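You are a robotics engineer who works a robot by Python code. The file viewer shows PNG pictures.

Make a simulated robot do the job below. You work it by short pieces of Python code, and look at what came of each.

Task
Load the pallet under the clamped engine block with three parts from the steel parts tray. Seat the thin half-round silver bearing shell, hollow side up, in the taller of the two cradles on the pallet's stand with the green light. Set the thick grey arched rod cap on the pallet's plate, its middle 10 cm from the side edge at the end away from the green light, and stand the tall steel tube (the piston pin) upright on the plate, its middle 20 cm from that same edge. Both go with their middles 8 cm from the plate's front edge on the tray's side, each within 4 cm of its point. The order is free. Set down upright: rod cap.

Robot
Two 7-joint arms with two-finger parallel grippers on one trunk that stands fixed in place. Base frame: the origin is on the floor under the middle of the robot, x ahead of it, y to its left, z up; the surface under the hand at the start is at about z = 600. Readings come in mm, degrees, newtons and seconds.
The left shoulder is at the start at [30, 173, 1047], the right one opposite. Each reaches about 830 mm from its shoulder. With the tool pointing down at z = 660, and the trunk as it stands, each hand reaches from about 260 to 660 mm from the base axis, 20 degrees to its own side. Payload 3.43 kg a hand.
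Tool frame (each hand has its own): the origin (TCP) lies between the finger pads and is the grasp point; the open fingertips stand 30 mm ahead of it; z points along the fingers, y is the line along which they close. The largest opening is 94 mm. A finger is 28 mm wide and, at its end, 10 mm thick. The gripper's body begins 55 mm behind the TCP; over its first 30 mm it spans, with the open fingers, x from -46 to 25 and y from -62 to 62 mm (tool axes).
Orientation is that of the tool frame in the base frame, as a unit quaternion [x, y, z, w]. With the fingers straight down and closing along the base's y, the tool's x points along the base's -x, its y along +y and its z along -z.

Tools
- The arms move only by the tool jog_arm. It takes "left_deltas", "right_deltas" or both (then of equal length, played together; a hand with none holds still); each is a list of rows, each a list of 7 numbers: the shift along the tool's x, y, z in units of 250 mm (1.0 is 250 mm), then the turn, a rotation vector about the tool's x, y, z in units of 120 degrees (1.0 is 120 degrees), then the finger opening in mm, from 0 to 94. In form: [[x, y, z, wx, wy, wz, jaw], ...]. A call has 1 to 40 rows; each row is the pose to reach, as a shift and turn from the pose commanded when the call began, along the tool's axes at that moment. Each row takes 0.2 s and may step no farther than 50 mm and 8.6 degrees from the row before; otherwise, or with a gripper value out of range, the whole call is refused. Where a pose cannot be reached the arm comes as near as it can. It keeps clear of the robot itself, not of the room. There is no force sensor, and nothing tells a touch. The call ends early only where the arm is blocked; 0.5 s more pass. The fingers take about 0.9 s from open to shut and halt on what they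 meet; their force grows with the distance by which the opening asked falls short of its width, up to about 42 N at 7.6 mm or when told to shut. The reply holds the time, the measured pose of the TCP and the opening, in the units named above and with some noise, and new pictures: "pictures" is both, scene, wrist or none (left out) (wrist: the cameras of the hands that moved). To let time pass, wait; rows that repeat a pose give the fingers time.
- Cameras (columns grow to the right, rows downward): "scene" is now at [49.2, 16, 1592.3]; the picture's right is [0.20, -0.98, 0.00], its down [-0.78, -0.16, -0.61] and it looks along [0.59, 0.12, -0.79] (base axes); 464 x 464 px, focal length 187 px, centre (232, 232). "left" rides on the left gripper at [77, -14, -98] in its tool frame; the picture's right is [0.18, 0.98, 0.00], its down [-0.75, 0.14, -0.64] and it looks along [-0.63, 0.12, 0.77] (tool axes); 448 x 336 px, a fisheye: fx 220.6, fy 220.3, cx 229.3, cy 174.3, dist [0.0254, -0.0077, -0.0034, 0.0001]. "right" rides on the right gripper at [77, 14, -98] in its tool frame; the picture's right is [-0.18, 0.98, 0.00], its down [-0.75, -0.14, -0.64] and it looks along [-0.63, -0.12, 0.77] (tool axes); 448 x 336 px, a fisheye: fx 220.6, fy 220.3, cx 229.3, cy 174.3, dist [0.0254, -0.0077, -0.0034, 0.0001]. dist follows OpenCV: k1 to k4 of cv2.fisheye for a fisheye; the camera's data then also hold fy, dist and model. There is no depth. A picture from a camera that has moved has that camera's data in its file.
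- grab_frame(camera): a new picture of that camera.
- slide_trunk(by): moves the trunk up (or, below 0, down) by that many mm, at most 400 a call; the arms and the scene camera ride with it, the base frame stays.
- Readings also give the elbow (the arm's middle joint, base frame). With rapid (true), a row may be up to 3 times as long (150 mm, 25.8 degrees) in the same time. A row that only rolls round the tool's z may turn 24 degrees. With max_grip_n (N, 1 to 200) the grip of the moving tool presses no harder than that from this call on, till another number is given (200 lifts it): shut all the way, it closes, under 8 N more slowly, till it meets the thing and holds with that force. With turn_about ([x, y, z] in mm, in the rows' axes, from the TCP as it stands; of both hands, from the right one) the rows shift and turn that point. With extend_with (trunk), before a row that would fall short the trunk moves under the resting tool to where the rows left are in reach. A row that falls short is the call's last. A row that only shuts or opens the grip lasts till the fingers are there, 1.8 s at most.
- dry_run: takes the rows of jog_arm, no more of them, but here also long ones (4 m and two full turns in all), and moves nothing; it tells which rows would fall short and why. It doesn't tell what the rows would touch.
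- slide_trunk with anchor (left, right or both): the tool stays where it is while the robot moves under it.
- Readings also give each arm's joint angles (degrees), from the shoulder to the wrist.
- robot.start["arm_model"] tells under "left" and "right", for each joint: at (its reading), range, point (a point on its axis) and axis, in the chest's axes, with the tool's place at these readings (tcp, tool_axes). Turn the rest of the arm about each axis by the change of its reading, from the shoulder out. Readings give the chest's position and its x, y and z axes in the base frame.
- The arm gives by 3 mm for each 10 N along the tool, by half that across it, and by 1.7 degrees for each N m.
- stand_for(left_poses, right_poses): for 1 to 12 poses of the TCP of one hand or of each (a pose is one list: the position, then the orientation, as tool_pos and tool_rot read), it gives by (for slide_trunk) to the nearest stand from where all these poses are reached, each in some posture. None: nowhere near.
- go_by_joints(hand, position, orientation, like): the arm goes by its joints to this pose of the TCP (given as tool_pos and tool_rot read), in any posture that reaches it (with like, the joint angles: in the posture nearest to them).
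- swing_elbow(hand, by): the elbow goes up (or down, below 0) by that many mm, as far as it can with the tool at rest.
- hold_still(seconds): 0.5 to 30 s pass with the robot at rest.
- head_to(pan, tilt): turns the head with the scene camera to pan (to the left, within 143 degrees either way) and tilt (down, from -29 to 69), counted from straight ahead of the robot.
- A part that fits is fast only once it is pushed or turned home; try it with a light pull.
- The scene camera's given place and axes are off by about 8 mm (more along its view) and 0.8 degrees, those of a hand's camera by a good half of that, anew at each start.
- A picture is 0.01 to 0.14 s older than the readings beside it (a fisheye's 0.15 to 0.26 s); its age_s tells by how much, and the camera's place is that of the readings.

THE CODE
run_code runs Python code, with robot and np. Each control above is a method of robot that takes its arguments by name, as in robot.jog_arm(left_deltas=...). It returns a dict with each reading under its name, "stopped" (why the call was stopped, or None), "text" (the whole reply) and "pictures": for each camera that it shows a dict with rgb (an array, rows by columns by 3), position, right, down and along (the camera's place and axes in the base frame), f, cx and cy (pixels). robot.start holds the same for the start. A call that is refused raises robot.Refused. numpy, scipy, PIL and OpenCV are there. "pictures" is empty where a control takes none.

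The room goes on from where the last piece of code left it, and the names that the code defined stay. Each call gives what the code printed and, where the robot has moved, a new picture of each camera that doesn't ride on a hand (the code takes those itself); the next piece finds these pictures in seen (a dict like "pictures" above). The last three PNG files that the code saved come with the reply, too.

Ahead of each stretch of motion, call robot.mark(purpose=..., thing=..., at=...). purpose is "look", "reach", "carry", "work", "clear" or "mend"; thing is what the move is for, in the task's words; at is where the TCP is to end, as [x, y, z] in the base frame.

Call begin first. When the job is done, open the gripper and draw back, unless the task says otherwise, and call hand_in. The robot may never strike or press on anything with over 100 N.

Request:
begin()

```text
The code runs in /workdir/runs/start0.
time: 0.0
left_tool_pos: [376.4, 207.0, 1235.2]
left_tool_rot: [0.0, 1.0, -0.001, 0.0]
left_finger_gap: 93.8
left_joint angles: [-12.1, 6.1, 5.3, 78.2, -20.1, 101.3, 14.3]
left_elbow: [97.1, 267.8, 1349.0]
right_tool_pos: [461.0, -180.4, 1263.1]
right_tool_rot: [0.0, 1.0, 0.0, 0.001]
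right_finger_gap: 94.1
right_joint angles: [-14.6, 27.9, 6.7, 43.4, -24.0, 114.3, 11.8]
right_elbow: [204.3, -216.8, 1315.1]
trunk travel left (down, up): [-164.0, 246.0]
chest position: [0.2, 0.6, 1046.4]
chest axes: [[1.0, -0.0002, 0.0], [0.0002, 1.0, 0.0], [0.0, 0.0, 1.0]]
head pan, tilt: [11.4, 52.6]
at 0 s; pictures: scene
```

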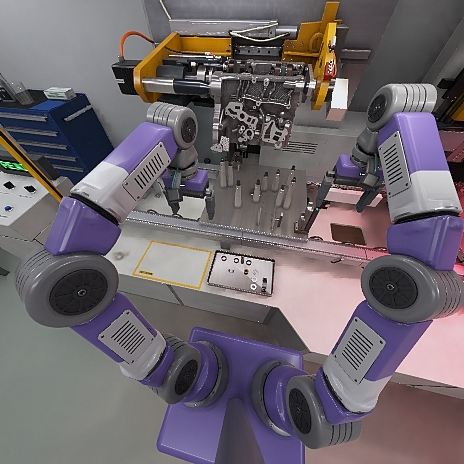

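```python
import pprint, os
from PIL import Image
s=robot.start
for k,v in s.items():
    if k not in('pictures','text'): print(k, v)
print(s['text'])
def save(p,name,scale=2,box=None):
    im=Image.fromarray(np.asarray(p['rgb']).astype(np.uint8))
    if box: im=im.crop(box)
    im=im.resize((int(im.width*scale),int(im.height*scale)),Image.LANCZOS)
    im.save(name)
P0={}
for c in ['scene','left','right']:
    r=robot.grab_frame(camera=c)
    p=r['pictures'][c]; P0[c]=p
    print(c,{k:v for k,v in p.items() if k!='rgb'})
save(P0['scene'],'scene.png',5,(130,110,370,320))
save(P0['left'],'left.png',2.5)
save(P0['right'],'right.png',2.5)
```

```text
stopped None
time 0.0
left_tool_pos [376.4, 207.0, 1235.2]
left_tool_rot [0.0, 1.0, -0.001, 0.0]
left_finger_gap 93.8
left_joint angles [-12.1, 6.1, 5.3, 78.2, -20.1, 101.3, 14.3]
left_elbow [97.1, 267.8, 1349.0]
right_tool_pos [461.0, -180.4, 1263.1]
right_tool_rot [0.0, 1.0, 0.0, 0.001]
right_finger_gap 94.1
right_joint angles [-14.6, 27.9, 6.7, 43.4, -24.0, 114.3, 11.8]
right_elbow [204.3, -216.8, 1315.1]
trunk travel left (down, up) [-164.0, 246.0]
chest position [0.2, 0.6, 1046.4]
chest axes [[1.0, -0.0002, 0.0], [0.0002, 1.0, 0.0], [0.0, 0.0, 1.0]]
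head pan, tilt [11.4, 52.6]
arm_model {'left': {'at': [-12.06, 6.1, 5.31, 78.16, -20.07, 101.28, 14.35], 'range': [[-129.0, 129.0], [-84.0, 118.0], [-147.0, 147.0], [2.0, 147.0], [-164.0, 164.0], [-115.0, 115.0], [-172.0, 172.0]], 'point': [[30.0, 119.2, -148.5], [30.0, 173.4, 0.0], [40.1, 204.4, 91.1], [97.2, 265.4, 303.7], [184.4, 255.7, 355.0], [376.6, 206.5, 394.6], [376.6, 206.5, 324.6]], 'axis': [[0.0, 0.3429, 0.9394], [0.2089, 0.9187, -0.3353], [-0.104, -0.3201, -0.9417], [0.298, 0.8933, -0.3366], [-0.95, 0.2432, -0.1957], [0.248, 0.9688, 0.0], [0.0, 0.0, 1.0]], 'slides': [False, False, False, False, False, False, False], 'tcp': [376.6, 206.5, 189.6], 'tool_axes': [[-1.0, 0.0002, 0.0], [0.0002, 1.0, 0.0], [0.0, 0.0, -1.0]]}, 'right': {'at': [-14.6, 27.9, 6.66, 43.41, -24.03, 114.27, 11.77], 'range': [[-129.0, 129.0], [-84.0, 118.0], [-147.0, 147.0], [2.0, 147.0], [-164.0, 164.0], [-115.0, 115.0], [-172.0, 172.0]], 'point': [[30.0, -119.2, -148.5], [30.0, -173.4, 0.0], [73.8, -192.0, 84.2], [205.1, -218.7, 269.3], [280.0, -217.9, 337.9], [460.7, -180.4, 421.1], [460.7, -180.4, 351.1]], 'axis': [[0.0, 0.3429, -0.9394], [-0.252, 0.9091, 0.3318], [0.4528, -0.1923, 0.8706], [-0.3494, 0.8601, 0.3717], [0.8927, 0.1851, 0.4109], [-0.2033, 0.9791, 0.0005], [-0.0002, 0.0005, -1.0]], 'slides': [False, False, False, False, False, False, False], 'tcp': [460.6, -180.3, 216.1], 'tool_axes': [[-1.0, 0.0007, 0.0002], [0.0007, 1.0, 0.0005], [-0.0002, 0.0005, -1.0]]}}
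time: 0.0
left_tool_pos: [376.4, 207.0, 1235.2]
left_tool_rot: [0.0, 1.0, -0.001, 0.0]
left_finger_gap: 93.8
left_joint angles: [-12.1, 6.1, 5.3, 78.2, -20.1, 101.3, 14.3]
left_elbow: [97.1, 267.8, 1349.0]
right_tool_pos: [461.0, -180.4, 1263.1]
right_tool_rot: [0.0, 1.0, 0.0, 0.001]
right_finger_gap: 94.1
right_joint angles: [-14.6, 27.9, 6.7, 43.4, -24.0, 114.3, 11.8]
right_elbow: [204.3, -216.8, 1315.1]
trunk travel left (down, up): [-164.0, 246.0]
chest position: [0.2, 0.6, 1046.4]
chest axes: [[1.0, -0.0002, 0.0], [0.0002, 1.0, 0.0], [0.0, 0.0, 1.0]]
head pan, tilt: [11.4, 52.6]
scene {'position': array([  49.2,   16. , 1592.3]), 'right': array([ 0.1983, -0.9801,  0.    ]), 'down': array([-0.7789, -0.1576, -0.607 ]), 'along': array([ 0.595 ,  0.1204, -0.7947]), 'f': 187.0, 'cx': 232.0, 'cy': 232.0, 'age_s': 0.042}
left {'position': array([ 299.2,  191.9, 1334.5]), 'right': array([-1.846e-01,  9.828e-01, -9.000e-04]), 'down': array([0.7528, 0.142 , 0.6428]), 'along': array([ 0.6319,  0.118 , -0.766 ]), 'f': 220.6, 'cx': 229.3, 'cy': 174.3, 'fy': 220.3, 'dist': array([ 0.0254, -0.0077, -0.0034,  0.0001]), 'model': 'fisheye', 'age_s': 0.24}
right {'position': array([ 384.2, -165. , 1360.7]), 'right': array([0.1857, 0.9826, 0.0014]), 'down': array([ 0.7527, -0.1431,  0.6427]), 'along': array([ 0.6317, -0.1183, -0.7662]), 'f': 220.6, 'cx': 229.3, 'cy': 174.3, 'fy': 220.3, 'dist': array([ 0.0254, -0.0077, -0.0034,  0.0001]), 'model': 'fisheye', 'age_s': 0.212}
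at 0 s; pictures: scene.png, left.png, right.png
```

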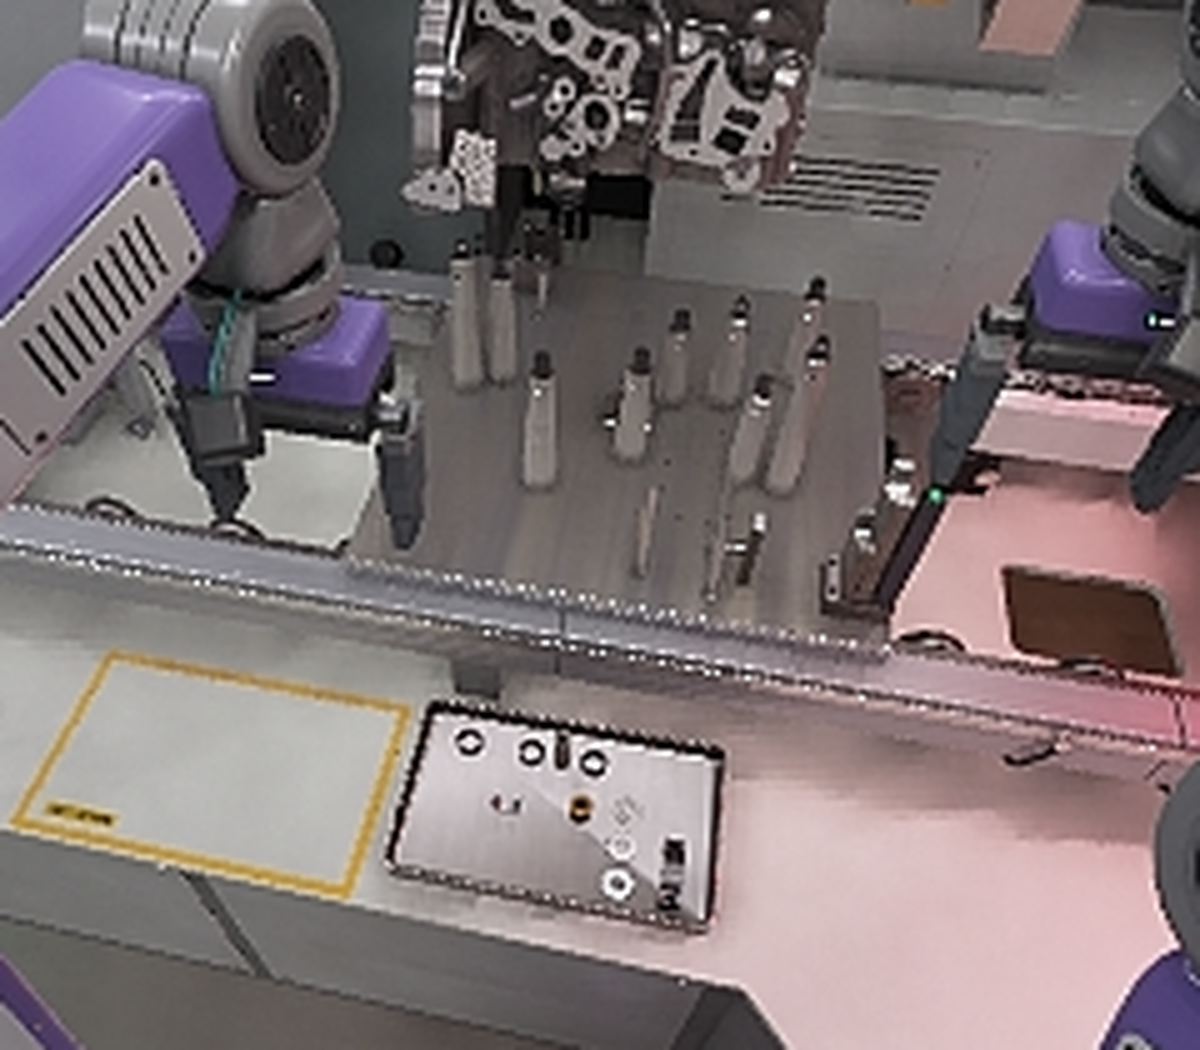

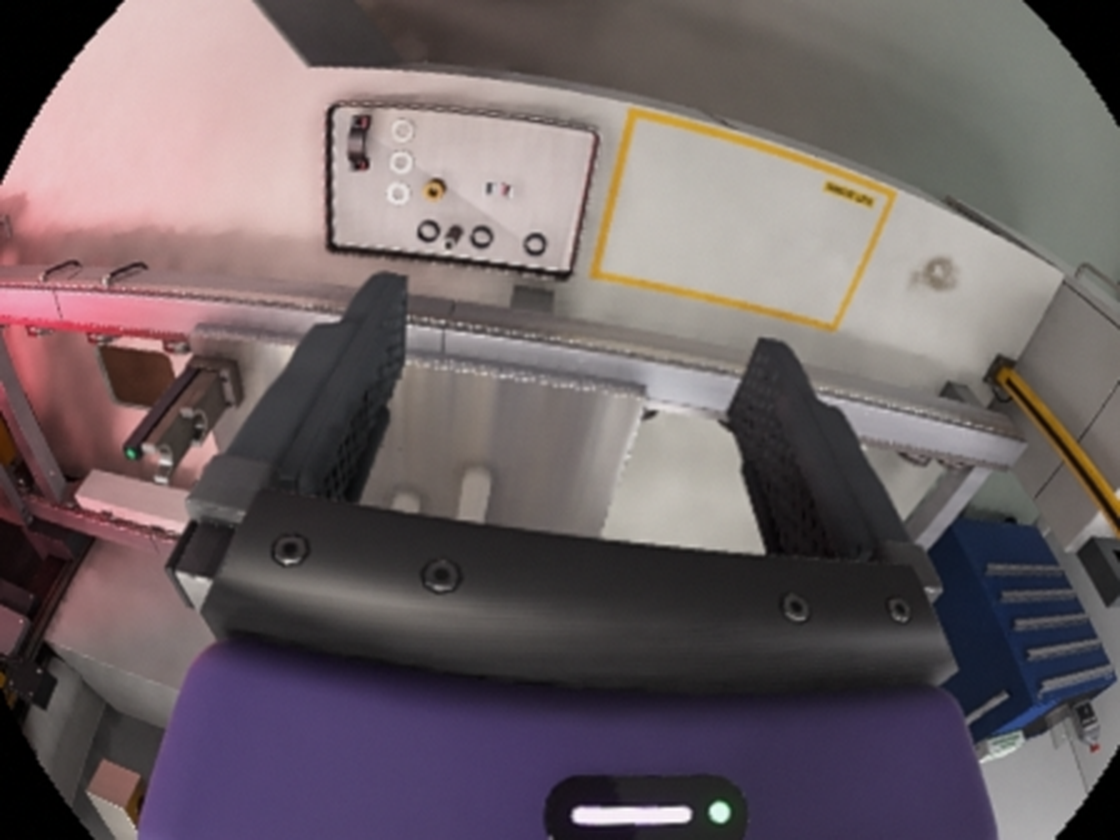

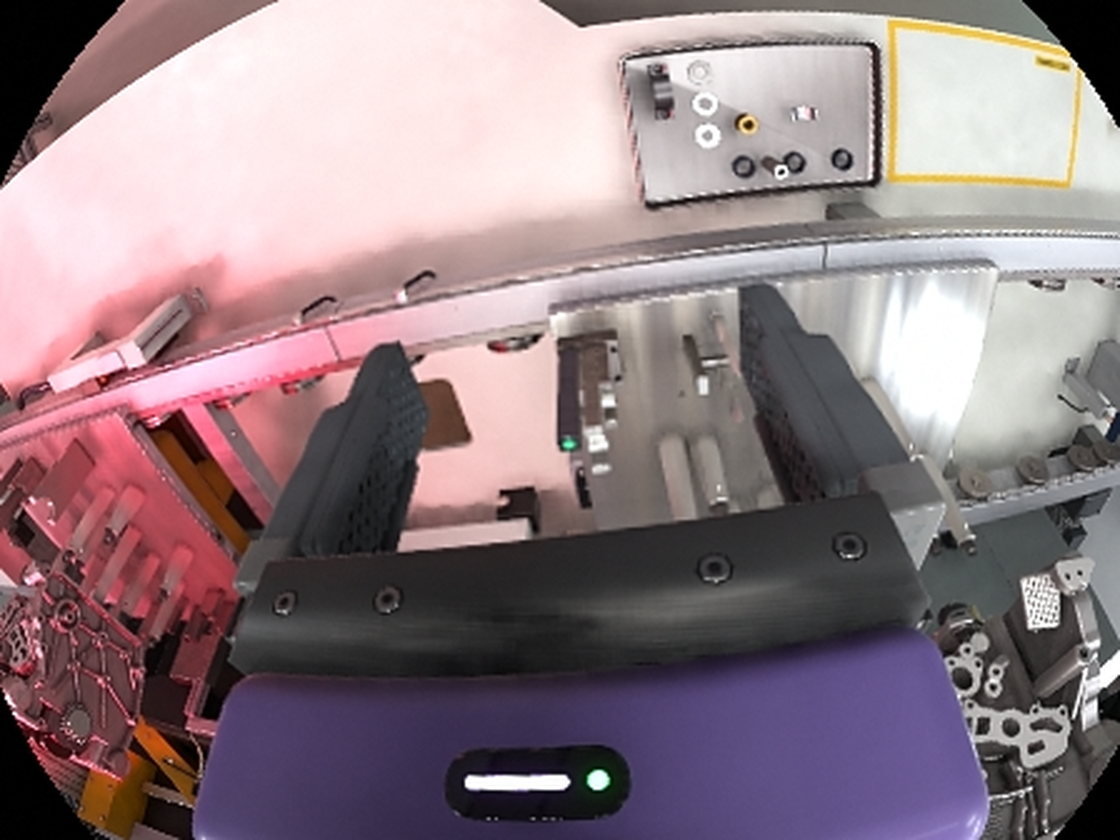

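```python
import cv2
from scipy.spatial.transform import Rotation as Rot
from PIL import ImageDraw
def ray(p,u,v):
    if p.get('model')=='fisheye':
        x=(u-p['cx'])/p['f']; y=(v-p['cy'])/p['fy']
        td=np.hypot(x,y); k=p['dist']; t=td
        for i in range(20):
            t=td/(1+k[0]*t**2+k[1]*t**4+k[2]*t**6+k[3]*t**8)
        s=np.sin(t)/max(td,1e-9)
        d=np.array([x*s,y*s,np.cos(t)])
    else:
        d=np.array([(u-p['cx'])/p['f'],(v-p['cy'])/p['f'],1.])
    w=d[0]*np.array(p['right'])+d[1]*np.array(p['down'])+d[2]*np.array(p['along'])
    return np.array(p['position'],float), w/np.linalg.norm(w)
def proj(p,X):
    X=np.asarray(X,float)-np.array(p['position'])
    a=X@np.array(p['right']); b=X@np.array(p['down']); c=X@np.array(p['along'])
    if p.get('model')=='fisheye':
        r=np.hypot(a,b); t=np.arctan2(r,c); k=p['dist']
        td=t*(1+k[0]*t**2+k[1]*t**4+k[2]*t**6+k[3]*t**8)
        s=td/np.maximum(r,1e-9)
        return np.stack([p['cx']+p['f']*a*s,p['cy']+p['fy']*b*s],-1)
    return np.stack([p['cx']+p['f']*a/c,p['cy']+p['f']*b/c],-1)
def onz(p,u,v,z):
    o,d=ray(p,u,v); return o+d*(z-o[2])/d[2]
def tri(obs):
    A=np.zeros((3,3));b=np.zeros(3)
    for p,u,v in obs:
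        o,d=ray(p,u,v); M=np.eye(3)-np.outer(d,d); A+=M;b+=M@o
    X=np.linalg.solve(A,b)
    return X,[np.round(proj(p,X)-[u,v],1) for p,u,v in obs]
def avg(c,n=6):
    ps=[robot.grab_frame(camera=c)['pictures'][c] for i in range(n)]
    p=dict(ps[-1]); p['rgb']=np.mean([np.asarray(q['rgb'],float) for q in ps],0)
    for k in ['position','right','down','along']:
        p[k]=np.mean([q[k] for q in ps],0)
    return p
def zoom(p,box,scale,name=None,step=10,gamma=1.0,pts=None):
    a=np.clip(np.asarray(p['rgb'],float),0,255)
    a=(255*(a/255)**gamma).astype(np.uint8)
    im=Image.fromarray(a).crop(box)
    im=im.resize((int(im.width*scale),int(im.height*scale)),Image.BICUBIC)
    d=ImageDraw.Draw(im)
    for u in range((box[0]//step+1)*step,box[2],step):
        x=(u-box[0]+.5)*scale; d.line([x,0,x,8],fill=(255,255,0)); d.text((x+2,8),str(u),fill=(0,255,255))
    for v in range((box[1]//step+1)*step,box[3],step):
        y=(v-box[1]+.5)*scale; d.line([0,y,8,y],fill=(255,255,0)); d.text((10,y-5),str(v),fill=(0,255,255))
    if pts is not None:
        for X in pts:
            u,v=proj(p,X); x=(u-box[0]+.5)*scale;y=(v-box[1]+.5)*scale
            d.ellipse([x-2,y-2,x+2,y+2],fill=(255,0,0))
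    if name: im.save(name)
    return im
def ortho(p,z,xr,yr,res=0.5,name=None,step=50,gamma=1.0):
    xs=np.arange(xr[1],xr[0],-res); ys=np.arange(yr[1],yr[0],-res)
    X,Y=np.meshgrid(xs,ys,indexing='ij')
    uv=proj(p,np.stack([X,Y,np.full_like(X,z)],-1)).astype(np.float32)
    a=cv2.remap(np.asarray(p['rgb'],np.float32),uv[...,0],uv[...,1],cv2.INTER_CUBIC)
    a=(255*(np.clip(a,0,255)/255)**gamma).astype(np.uint8)
    im=Image.fromarray(a); d=ImageDraw.Draw(im)
    for x in range((xr[0]//step+1)*step,xr[1],step):
        r=(xr[1]-x)/res; d.line([0,r,10,r],fill=(255,255,0)); d.text((12,r-5),str(x),fill=(0,255,255))
    for y in range((yr[0]//step+1)*step,yr[1],step):
        c=(yr[1]-y)/res; d.line([c,0,c,10],fill=(255,255,0)); d.text((c+2,10),str(y),fill=(0,255,255))
    if name: im.save(name)
    return im
A0={c:avg(c) for c in ['scene','left','right']}
zoom(A0['scene'],(200,240,285,305),12,'a.png')
zoom(A0['left'],(120,30,250,120),9,'b.png')
zoom(A0['right'],(240,5,365,95),9,'c.png')
```

```text
at 0 s; pictures: a.png, b.png, c.png
```

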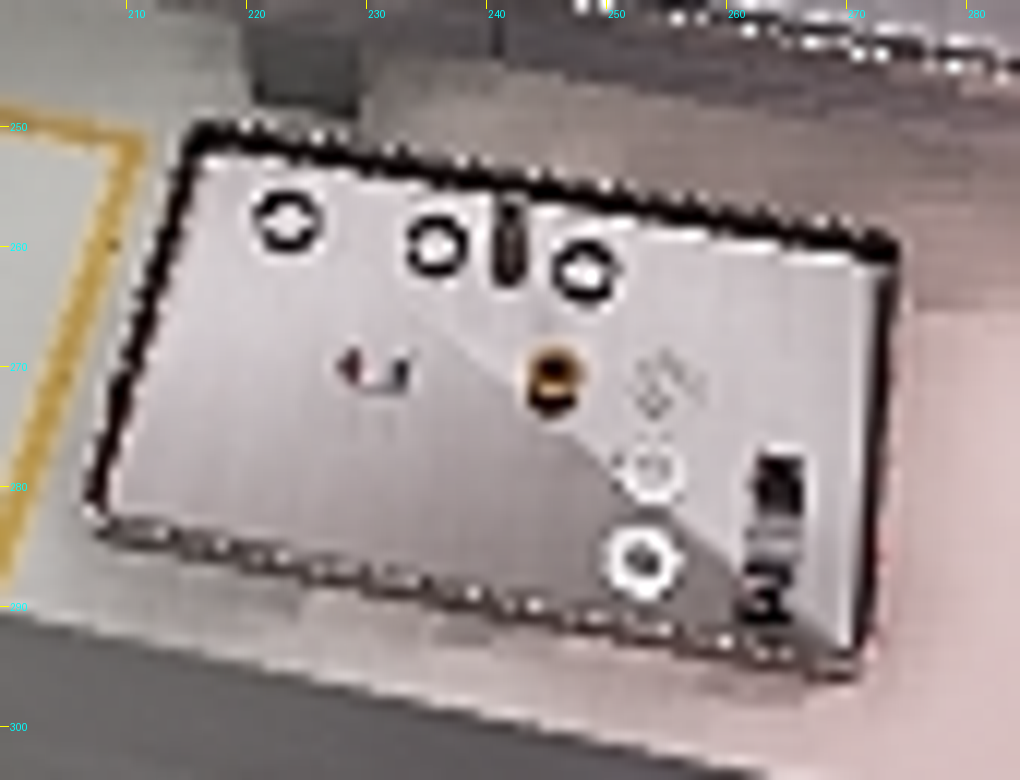

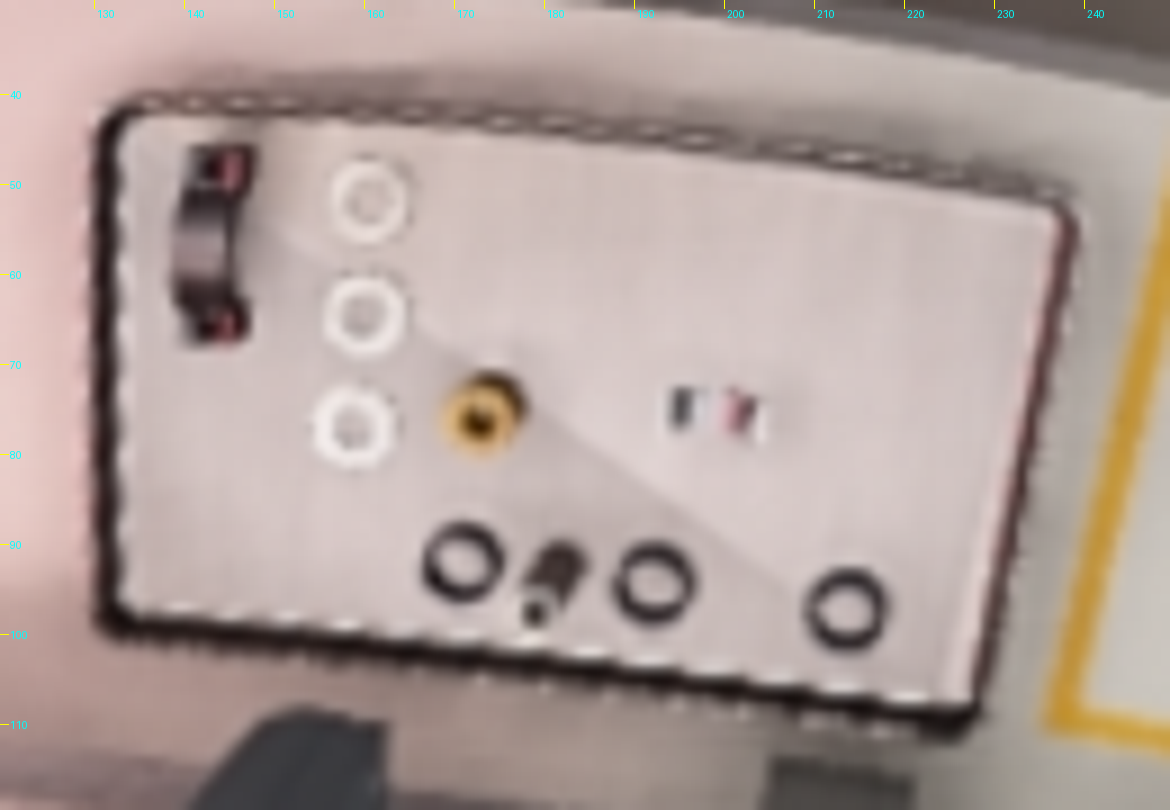

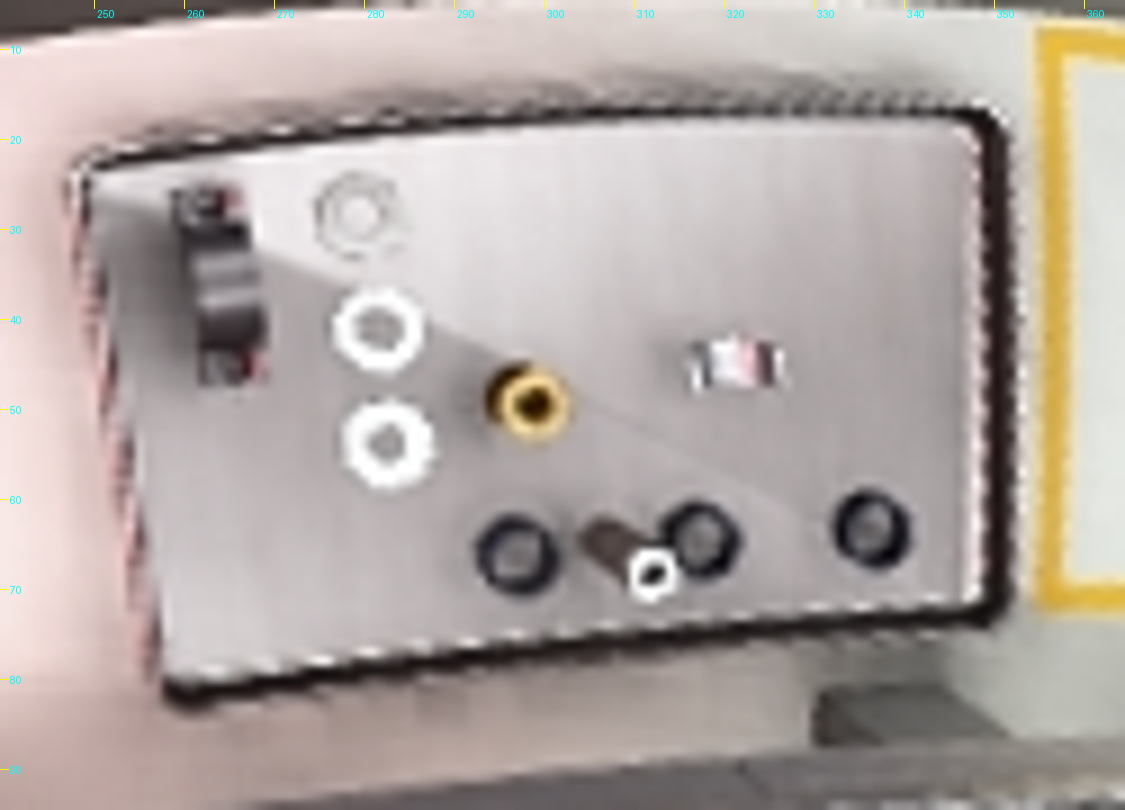

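```python
S,L,R=A0['scene'],A0['left'],A0['right']
def px(box,scale,x,y): return (box[0]+x/scale-.5, box[1]+y/scale-.5)
s_=lambda x,y:(S,*px((200,240),12,x,y))
l_=lambda x,y:(L,*px((120,30),9,x,y))
r_=lambda x,y:(R,*px((240,5),9,x,y))
T={'ring1':[s_(287,221),l_(846,609),r_(871,529)],
'ring2':[s_(437,245),l_(654,583),r_(699,540)],
'ring3':[s_(584,271),l_(463,563),r_(517,555)],
'wash1':[s_(643,560),l_(369,200),r_(359,215)],
'wash2':[s_(650,470),l_(364,316),r_(379,329)],
'wash3':[s_(664,380),l_(353,427),r_(388,445)],
'brass':[s_(553,371),l_(479,422),r_(534,404)],
'pintop':[s_(510,212),l_(535,610),r_(653,574)],
'shell':[s_(374,376),l_(716,412),r_(737,365)],
'captop':[s_(774,530),l_(203,250),r_(226,282)],
'ycorner':[s_(130,150),l_(1062,715),r_(1048,598)],
}
for k,o in T.items():
    X,e=tri(o); X2,e2=tri(o[1:]); print(k,X.round(1),e,'|',X2.round(1),e2)
zoom(S,(195,140,340,255),8,'a.png',gamma=.8)
zoom(L,(30,110,280,230),5,'b.png',gamma=.8)
zoom(R,(200,95,320,225),8,'c.png',gamma=.8)
```

```text
ring1 [572.2 180.6 616.1] [array([-1.2,  1. ]), array([-2.1,  1.4]), array([0.2, 0.3])] | [573.8 187.1 599.1] [array([0. , 0.5]), array([-0.2, -0.4])]
ring2 [573.2 106.5 616.3] [array([-1.3,  1. ]), array([-2.2,  1.5]), array([0. , 0.4])] | [574.5 112.  599.5] [array([0. , 0.4]), array([-0.2, -0.4])]
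ring3 [574.1  33.1 615.7] [array([-1.2,  1. ]), array([-1.9,  1.2]), array([0. , 0.5])] | [574.9  36.5 601.4] [array([0. , 0.2]), array([-0.1, -0.2])]
wash1 [437.6 -13.5 614.1] [array([-1.4,  0.9]), array([-2.1,  1.5]), array([-0.2,  0.1])] | [436.4 -10.5 600. ] [array([0.1, 0.5]), array([-0.2, -0.5])]
wash2 [481.  -11.5 614.1] [array([-1.2,  0.8]), array([-1.8,  1.3]), array([-0.2,  0.2])] | [480.5  -8.7 601.8] [array([0. , 0.4]), array([-0.2, -0.4])]
wash3 [525.2 -12.8 615.4] [array([-1.1,  1. ]), array([-1.8,  1.5]), array([-0.1,  0.2])] | [525.2 -10.3 601.7] [array([0.1, 0.5]), array([-0.2, -0.5])]
brass [511.9  39.1 632.6] [array([-1.2,  0.8]), array([-1.8,  1.2]), array([-0.1,  0.3])] | [511.8  42.5 620.1] [array([0. , 0.4]), array([-0.2, -0.3])]
pintop [572.4  71.  662.8] [array([-1.2,  1. ]), array([-1.9,  1.7]), array([-0.1,  0.2])] | [573.2  75.  649.4] [array([0.1, 0.6]), array([-0.2, -0.6])]
shell [501.7 122.9 617.8] [array([-1.3,  0.5]), array([-1.9,  1.4]), array([-0.5, -0.4])] | [502.  128.  606.5] [array([0.1, 0.8]), array([-0.3, -0.8])]
captop [455.3 -67.9 634.7] [array([-1.3,  0.7]), array([-1.8,  1.2]), array([-0.4,  0.2])] | [454.4 -65.4 624.2] [array([0.1, 0.4]), array([-0.2, -0.4])]
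ycorner [607.7 272.1 598.7] [array([-1.1,  0.7]), array([-1.9,  1.3]), array([ 0., -0.])] | [610.4 280.2 582.4] [array([0. , 0.6]), array([-0.2, -0.5])]
at 0 s; pictures: a.png, b.png, c.png
```

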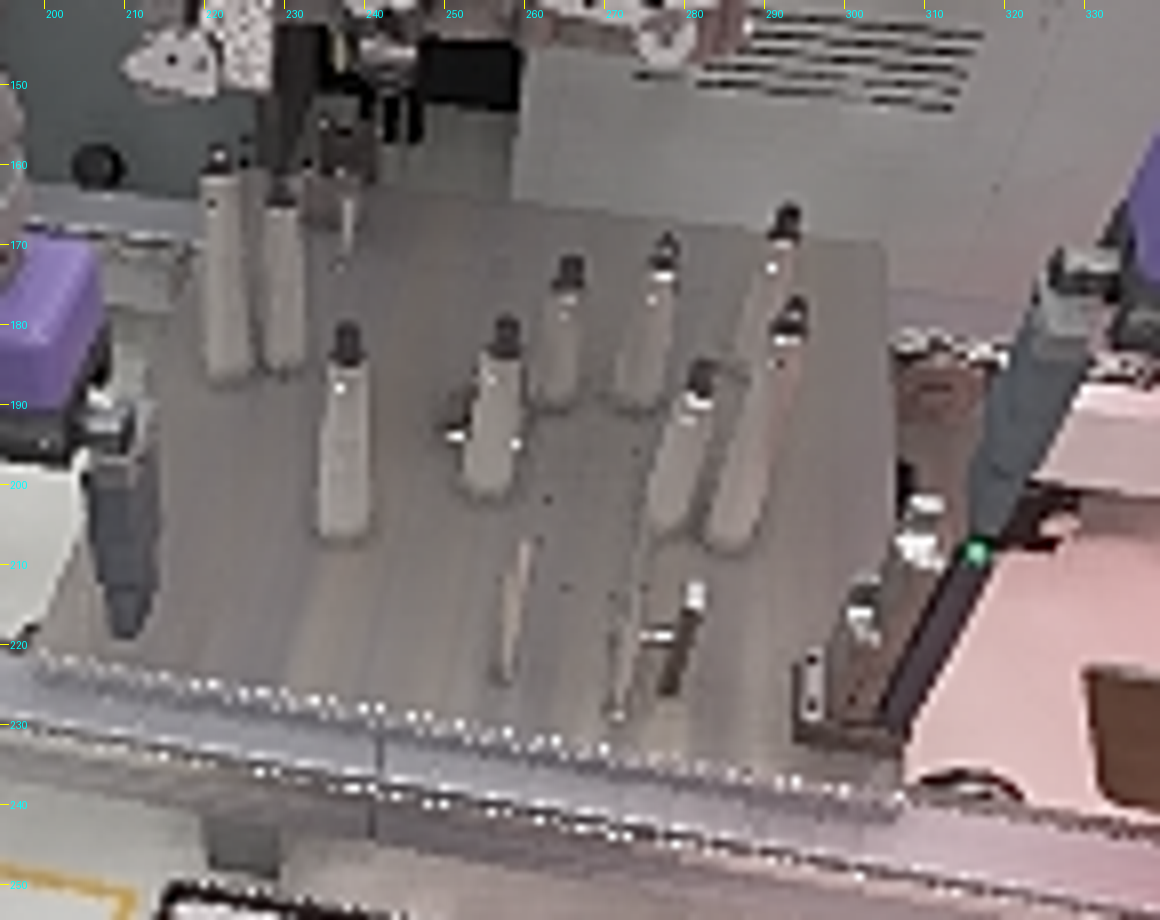

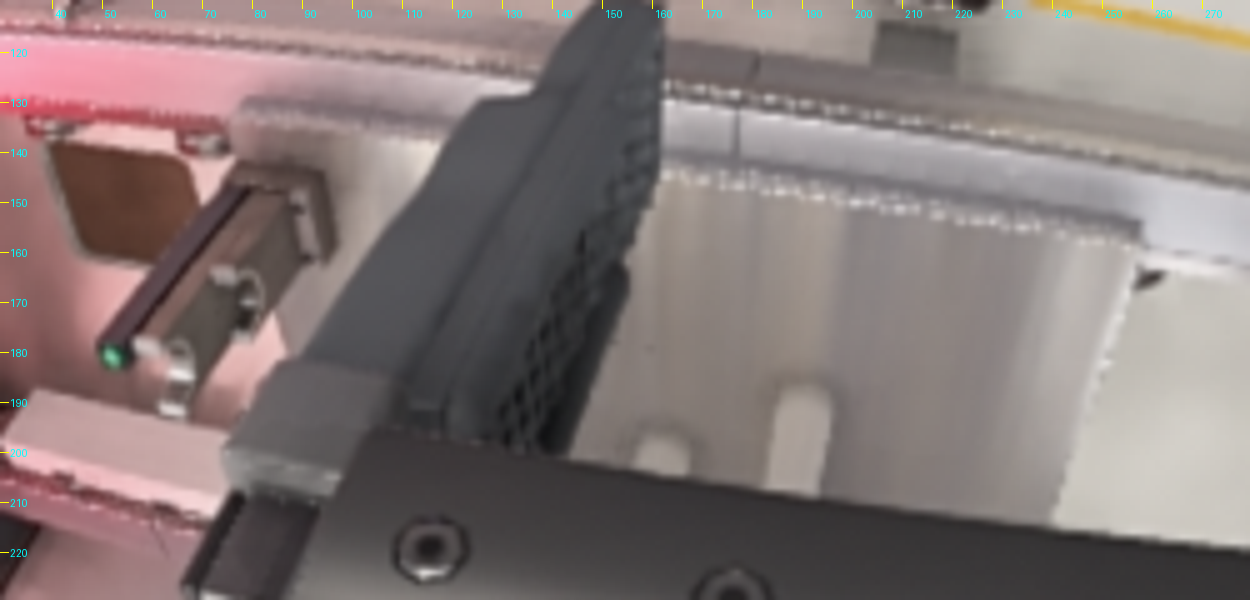

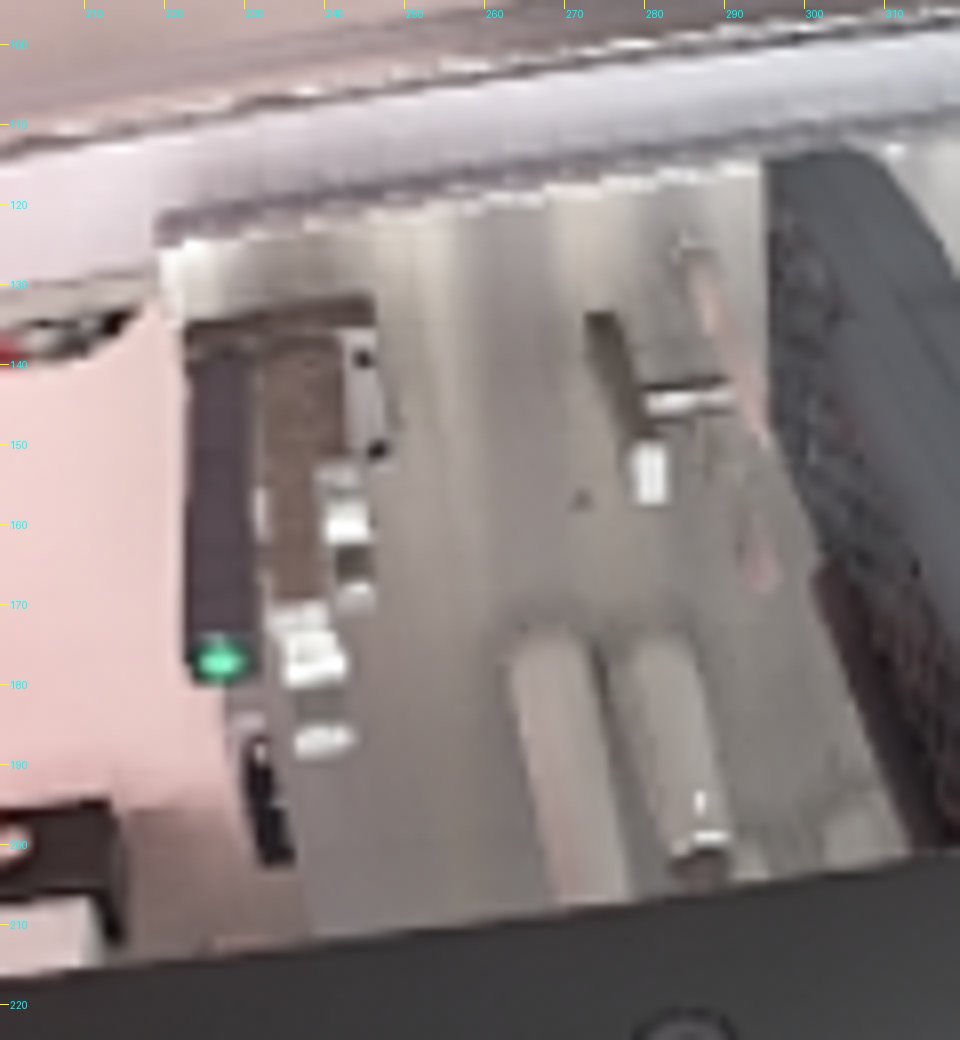

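```python
s2=lambda x,y:(S,*px((195,140),8,x,y))
l2=lambda x,y:(L,*px((30,110),5,x,y))
r2=lambda x,y:(R,*px((200,95),8,x,y))
T2={'green':[s2(976,551),l2(113,357),r2(219,661)],
'plateFR':[s2(903,797),l2(238,122),r2(163,248)],
'plateFL':[s2(40,657),l2(1140,244),(R,398,105)],
'cradleTall_front':[s2(918,548),l2(176,348),r2(312,665)],
'cradleTall_back':[s2(925,503),l2(174,410),r2(324,740)],
'cradleLow_front':[s2(863,612),l2(250,277),r2(347,520)],
'post_a':[s2(343,535),l2(803,395)],
'post_b':[s2(490,492),l2(663,440)],
'post_c':[s2(730,545),r2(550,640)],
'post_d':[s2(672,530),r2(655,645)],
'post_d_top':[s2(702,372),r2(701,862)],
'blk_top':[s2(694,596),r2(650,472)],
}
for k,o in T2.items():
    X,e=tri(o); print(k,X.round(1),e)
    if len(o)==3:
        X2,e2=tri(o[1:]); print('      ',X2.round(1),e2)
zoom(R,(290,80,448,230),7,'a.png',gamma=1.2)
zoom(S,(100,0,400,200),4,'b.png',gamma=.8,step=20)
```

```text
green [ 711.4 -235.3  977.6] [array([-1.6,  1. ]), array([-0.9,  0.7]), array([-1.4,  1.6])]
       [ 708.6 -231.3  976.6] [array([-0. , -0.1]), array([0.1, 0.1])]
plateFR [ 673.6 -249.6  790.2] [array([-1.8,  1. ]), array([-1.5,  0.5]), array([-1. ,  1.7])]
       [ 672.1 -245.9  786.3] [array([-0.1, -0.4]), array([0.2, 0.4])]
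plateFL [668.9 336.4 797.9] [array([-1.9,  1.2]), array([-3.6,  0.7]), array([0.5, 1.3])]
       [675.3 351.2 778.7] [array([-0. , -0.5]), array([0.2, 0.5])]
cradleTall_front [ 733.3 -212.4  951.3] [array([-1.6,  1.3]), array([-0.9,  3.2]), array([-2. , -0.7])]
       [ 730.7 -209.   948.8] [array([0.1, 2.1]), array([-0.8, -2.4])]
cradleTall_back [ 755.9 -211.6  969.2] [array([-1.7,  0.9]), array([-0.9,  0.6]), array([-1.5,  1.5])]
       [ 752.8 -207.4  968.3] [array([-0. , -0.1]), array([0. , 0.1])]
cradleLow_front [ 732.4 -197.3  885.8] [array([-2. ,  2.2]), array([-1.6,  3.6]), array([-1.5,  0.4])]
       [ 730.8 -194.6  878. ] [array([0.1, 1.8]), array([-0.7, -1.9])]
post_a [887.2 151.4 743.9] [array([-0.1,  0.6]), array([-0.2,  1. ])]
post_b [958.1  42.6 745.4] [array([-0.1,  0.6]), array([-0.1,  0.9])]
post_c [ 818.7 -127.9  861.3] [array([0., 0.]), array([0. , 0.1])]
post_d [829.8 -88.4 858.6] [array([-0. , -0.2]), array([-0.2, -0.3])]
post_d_top [851.4 -86.9 964.3] [array([0.2, 1.9]), array([1.4, 3.2])]
blk_top [704.7 -95.9 922.6] [array([0.1, 0.2]), array([0.3, 0.4])]
at 0 s; pictures: a.png, b.png
```

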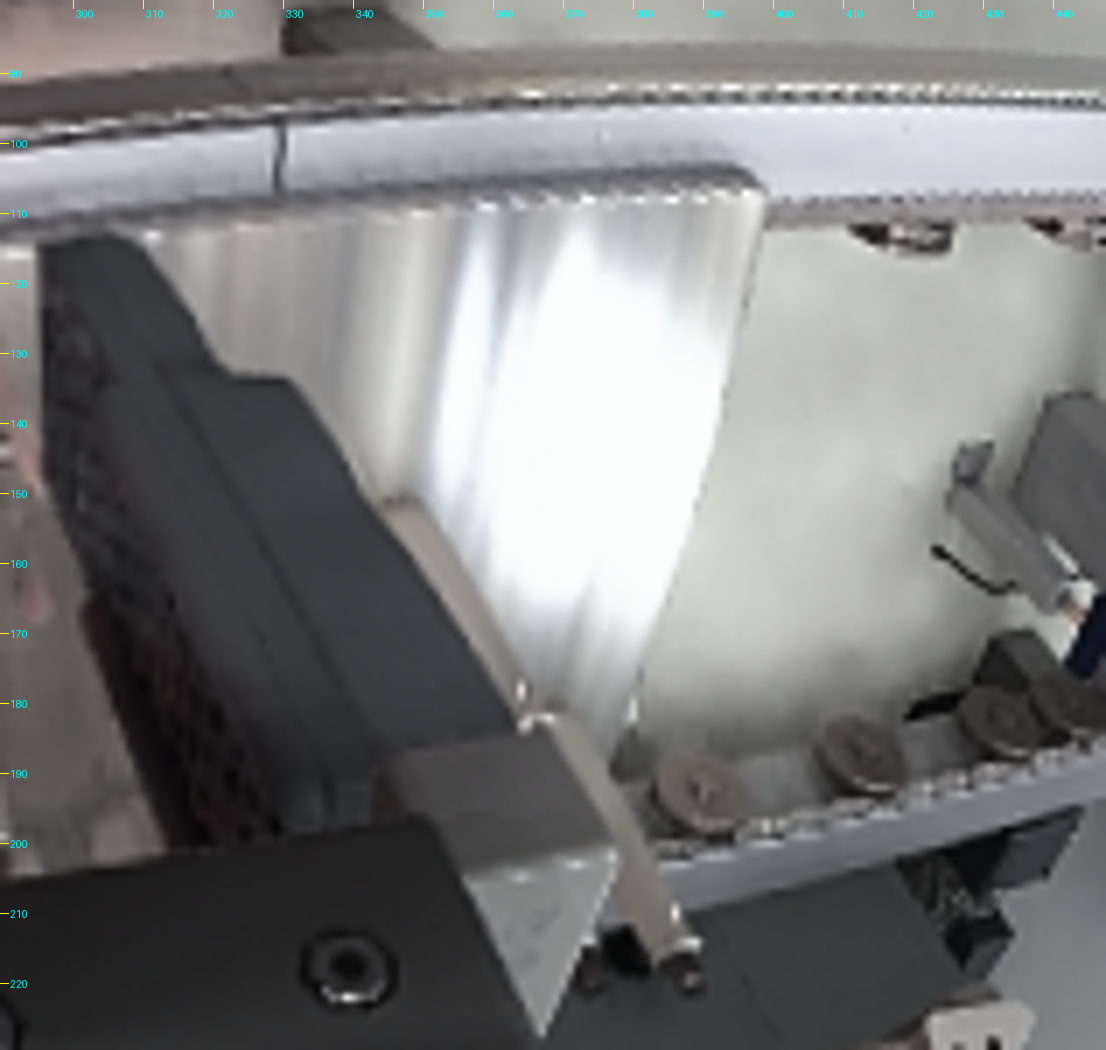

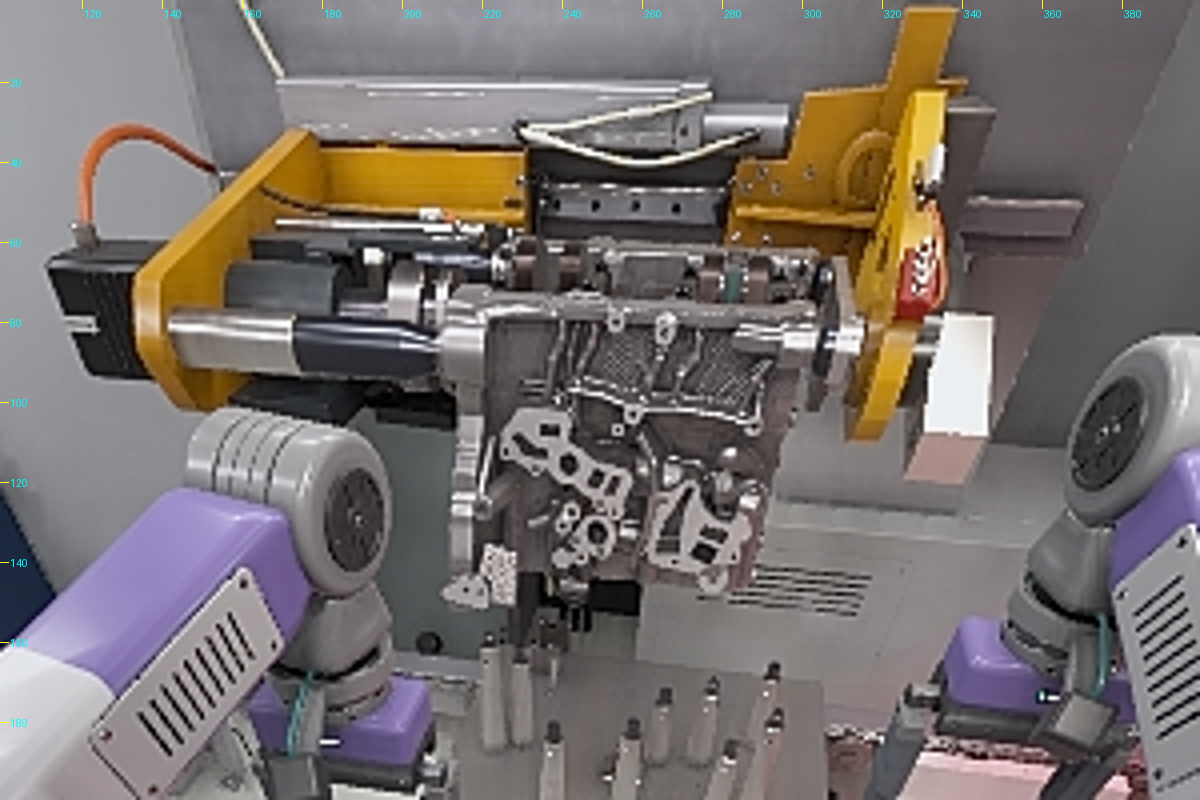

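```python
zoom(R,(360,200,448,320),8,'a.png',gamma=.8)
zoom(S,(200,95,305,165),9,'b.png',gamma=.8)
zoom(L,(0,180,100,336),6,'c.png',gamma=.7)
AM=robot.start['arm_model']
def fk(hand,q,chest=np.array([0.2,0.6,1046.4]),full=False):
    m=AM[hand]; Rm=np.eye(3); t=np.zeros(3); pts=[]
    for i in range(7):
        p=np.array(m['point'][i]); a=np.array(m['axis'][i]); a=a/np.linalg.norm(a)
        pts.append(Rm@p+t+chest)
        Ri=Rot.from_rotvec(a*np.radians(q[i]-m['at'][i])).as_matrix()
        t=Rm@(p-Ri@p)+t; Rm=Rm@Ri
    P=Rm@np.array(m['tcp'])+t+chest; O=Rm@np.array(m['tool_axes']).T
    return (P,O,pts) if full else (P,O)
def ori(tilt,yaw=0):
    return Rot.from_euler('z',yaw,degrees=True)*Rot.from_euler('y',-tilt,degrees=True)*Rot.from_quat([0,1,0,0])
print(ori(40).as_matrix().round(2))
for t in [25,30,35,40,45,50]:
    print(t,'capplace',robot.stand_for(left_poses=[[740,245,830]+list(ori(t).as_quat())]).get('text'),
      '| cradle',robot.stand_for(right_poses=[[735,-208,980]+list(ori(t).as_quat())]).get('text'))
```

```text
[[-0.77  0.    0.64]
 [ 0.    1.    0.  ]
 [-0.64  0.   -0.77]]
25 capplace by: None | cradle by: None
30 capplace by: None | cradle by: None
35 capplace by: None | cradle by: 100.0
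40 capplace by: 0.0 | cradle by: 100.0
45 capplace by: 0.0 | cradle by: 0.0
50 capplace by: -100.0 | cradle by: 0.0
at 0 s; pictures: scene, a.png, b.png, c.png
```

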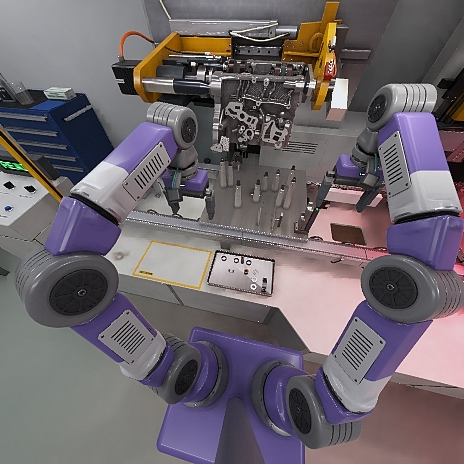

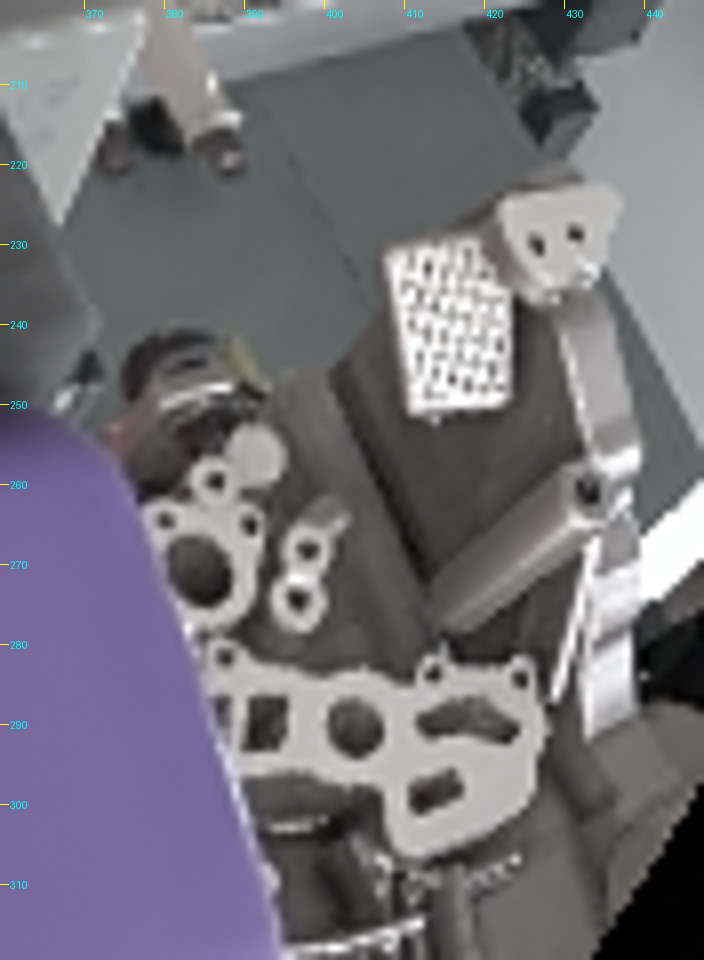

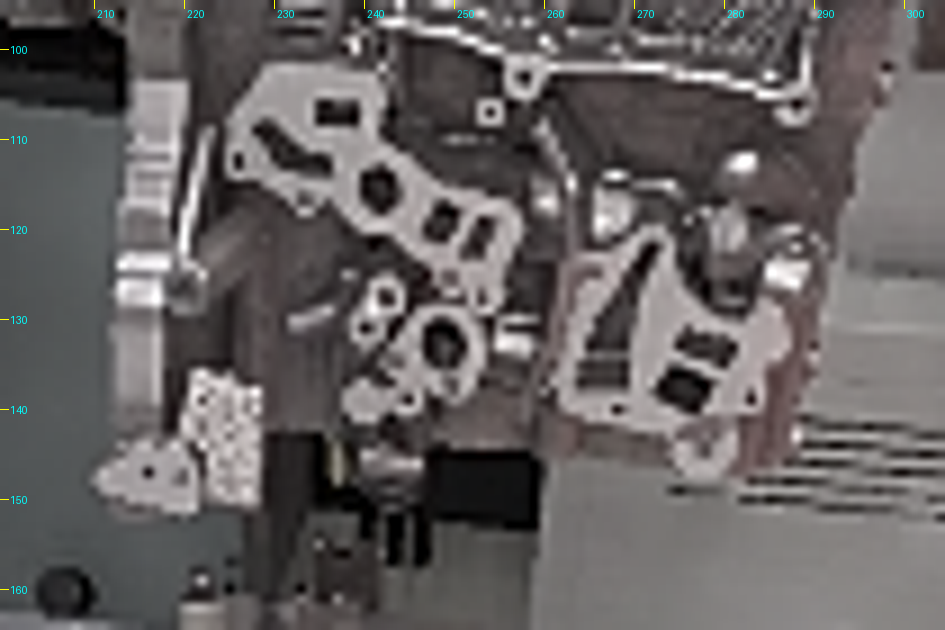

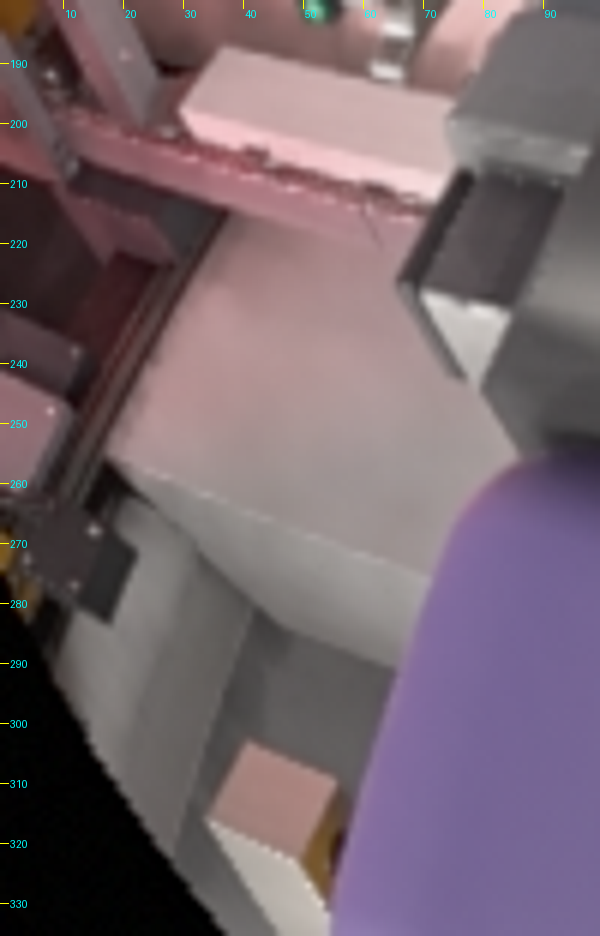

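```python
from scipy.optimize import least_squares
r3=lambda x,y:(R,*px((360,200),8,x,y))
s3=lambda x,y:(S,*px((200,95),9,x,y))
l3=lambda x,y:(L,*px((0,180),6,x,y))
T3={'e_hole':[s3(148,472),r3(576,233)],'e_round':[s3(381,188),r3(356,727)],'e_big':[s3(444,342),r3(199,570)],
'e_small':[s3(237,160),r3(520,679)],'e_sq':[s3(337,111),r3(435,792)],
'box1':[(S,337.5,119.5),l3(248,743)],'box2':[(S,346.5,108),l3(208,818)],'box3':[(S,326,119),l3(335,778)],
'post_e_top':[s3(202,580),r3(229,158)]}
S['cam']='scene';L['cam']='left';R['cam']='right'
def corr(p,m):
    q=dict(p); B=np.stack([p['right'],p['down'],p['along']],1)
    q['position']=np.array(p['position'])+B@m[:3]
    B2=B@Rot.from_rotvec(np.radians(m[3:])).as_matrix()
    q['right'],q['down'],q['along']=B2.T
    return q
CAMS=['scene','left','right']
def bundle(TT,zprior={},sig=0.4):
    keys=list(TT); X0=np.array([tri(TT[k])[0] for k in keys])
    def res(x):
        M={c:x[6*i:6*i+6] for i,c in enumerate(CAMS)}; X=x[18:].reshape(-1,3); r=[]
        cache={}
        for k,Xk in zip(keys,X):
            for p,u,v in TT[k]:
                if id(p) not in cache: cache[id(p)]=corr(p,M[p['cam']])
                r+=list((proj(cache[id(p)],Xk)-[u,v])/sig)
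            if k in zprior: r.append((Xk[2]-zprior[k][0])/zprior[k][1])
        r+=list(M['scene']/[4,4,7,.5,.5,.5])
        for c in['left','right']: r+=list(M[c]/[2.5,2.5,4,.3,.3,.3])
        return np.array(r)
    o=least_squares(res,np.r_[np.zeros(18),X0.ravel()],loss='soft_l1',f_scale=2)
    M={c:o.x[6*i:6*i+6] for i,c in enumerate(CAMS)}
    XX=dict(zip(keys,o.x[18:].reshape(-1,3)))
    return M,XX
TT={**T,**{k:T2[k] for k in['green','plateFR','cradleTall_back','blk_top']},**T3}
TT['plateFL']=[s2(40,657),l2(1140,244),(R,*px((290,80),7,764,190))]
M,XX=bundle(TT,{'ycorner':(600,4)})
print({k:v.round(2) for k,v in M.items()})
for k,X in XX.items(): print(k,X.round(1),[np.round(proj(corr(p,M[p['cam']]),X)-[u,v],1).tolist() for p,u,v in TT[k]])
```

```text
{'scene': array([-3.01,  0.8 ,  1.56, -0.39, -0.5 , -0.18]), 'left': array([-1.14,  0.51,  1.92, -0.1 , -0.2 ,  0.18]), 'right': array([-0.24,  0.01, -2.88,  0.02,  0.24, -0.14])}
ring1 [569.2 184.6 614.1] [[0.1, 0.1], [0.0, -0.0], [0.1, 0.1]]
ring2 [570.3 110.8 613.8] [[-0.1, 0.2], [-0.1, 0.0], [0.0, 0.1]]
ring3 [571.1  36.8 614.1] [[0.2, 0.2], [0.0, -0.1], [0.1, 0.2]]
wash1 [435.1  -9.9 610. ] [[-0.1, 0.2], [-0.1, 0.1], [0.0, 0.0]]
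wash2 [478.5  -7.9 611.7] [[0.1, -0.0], [0.0, -0.0], [0.0, -0.0]]
wash3 [522.5  -9.2 613. ] [[0.2, 0.2], [0.0, 0.2], [0.1, -0.1]]
brass [509.1  42.8 630.9] [[0.2, -0.0], [0.0, -0.1], [0.1, 0.1]]
pintop [569.2  74.8 661.6] [[0.2, 0.2], [0.1, 0.2], [0.0, -0.2]]
shell [499.  126.9 617.3] [[-0.1, -0.6], [0.1, 0.1], [-0.3, -0.4]]
captop [452.9 -64.2 632.4] [[-0.0, -0.0], [-0.0, -0.0], [-0.0, 0.0]]
ycorner [604.  275.6 599.4] [[0.3, -0.4], [0.1, -0.1], [-0.0, -0.2]]
green [ 704.4 -228.6  981.1] [[0.1, 0.0], [0.0, 0.1], [0.0, -0.1]]
plateFR [ 668.1 -243.2  793.4] [[-0.3, 0.2], [-0.2, -0.4], [0.1, 0.4]]
cradleTall_back [ 747.5 -204.6  973.5] [[0.1, -0.1], [0.0, 0.1], [-0.0, -0.1]]
blk_top [726.7 -88.7 890. ] [[-0.0, -0.1], [-0.0, -0.0]]
e_hole [ 801.5  250.7 1164.9] [[0.0, -0.1], [-0.0, -0.1]]
e_round [ 885.9  155.7 1263.7] [[-0.1, 0.1], [-0.0, 0.1]]
e_big [ 885.2  122.1 1198. ] [[-0.1, 0.2], [-0.0, 0.1]]
e_small [ 889.8  223.8 1269.4] [[0.0, -0.0], [-0.0, -0.0]]
e_sq [ 889.1  177.1 1292.5] [[-0.0, 0.0], [-0.0, 0.0]]
box1 [ 898.2 -219.3 1270.5] [[0.3, 0.7], [0.1, 0.5]]
box2 [ 901.8 -232.  1312.8] [[-0.2, -0.3], [-0.1, -0.3]]
box3 [ 915.6 -178.5 1265.6] [[-0.1, -0.3], [-0.1, -0.2]]
post_e_top [990.5 279.2 988.3] [[-0.0, 0.2], [0.0, 0.1]]
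plateFL [667.9 343.  796.8] [[-0.9, -0.2], [-0.3, -0.1], [-0.1, -0.0]]
at 0 s; pictures: none, as the robot has not moved
```

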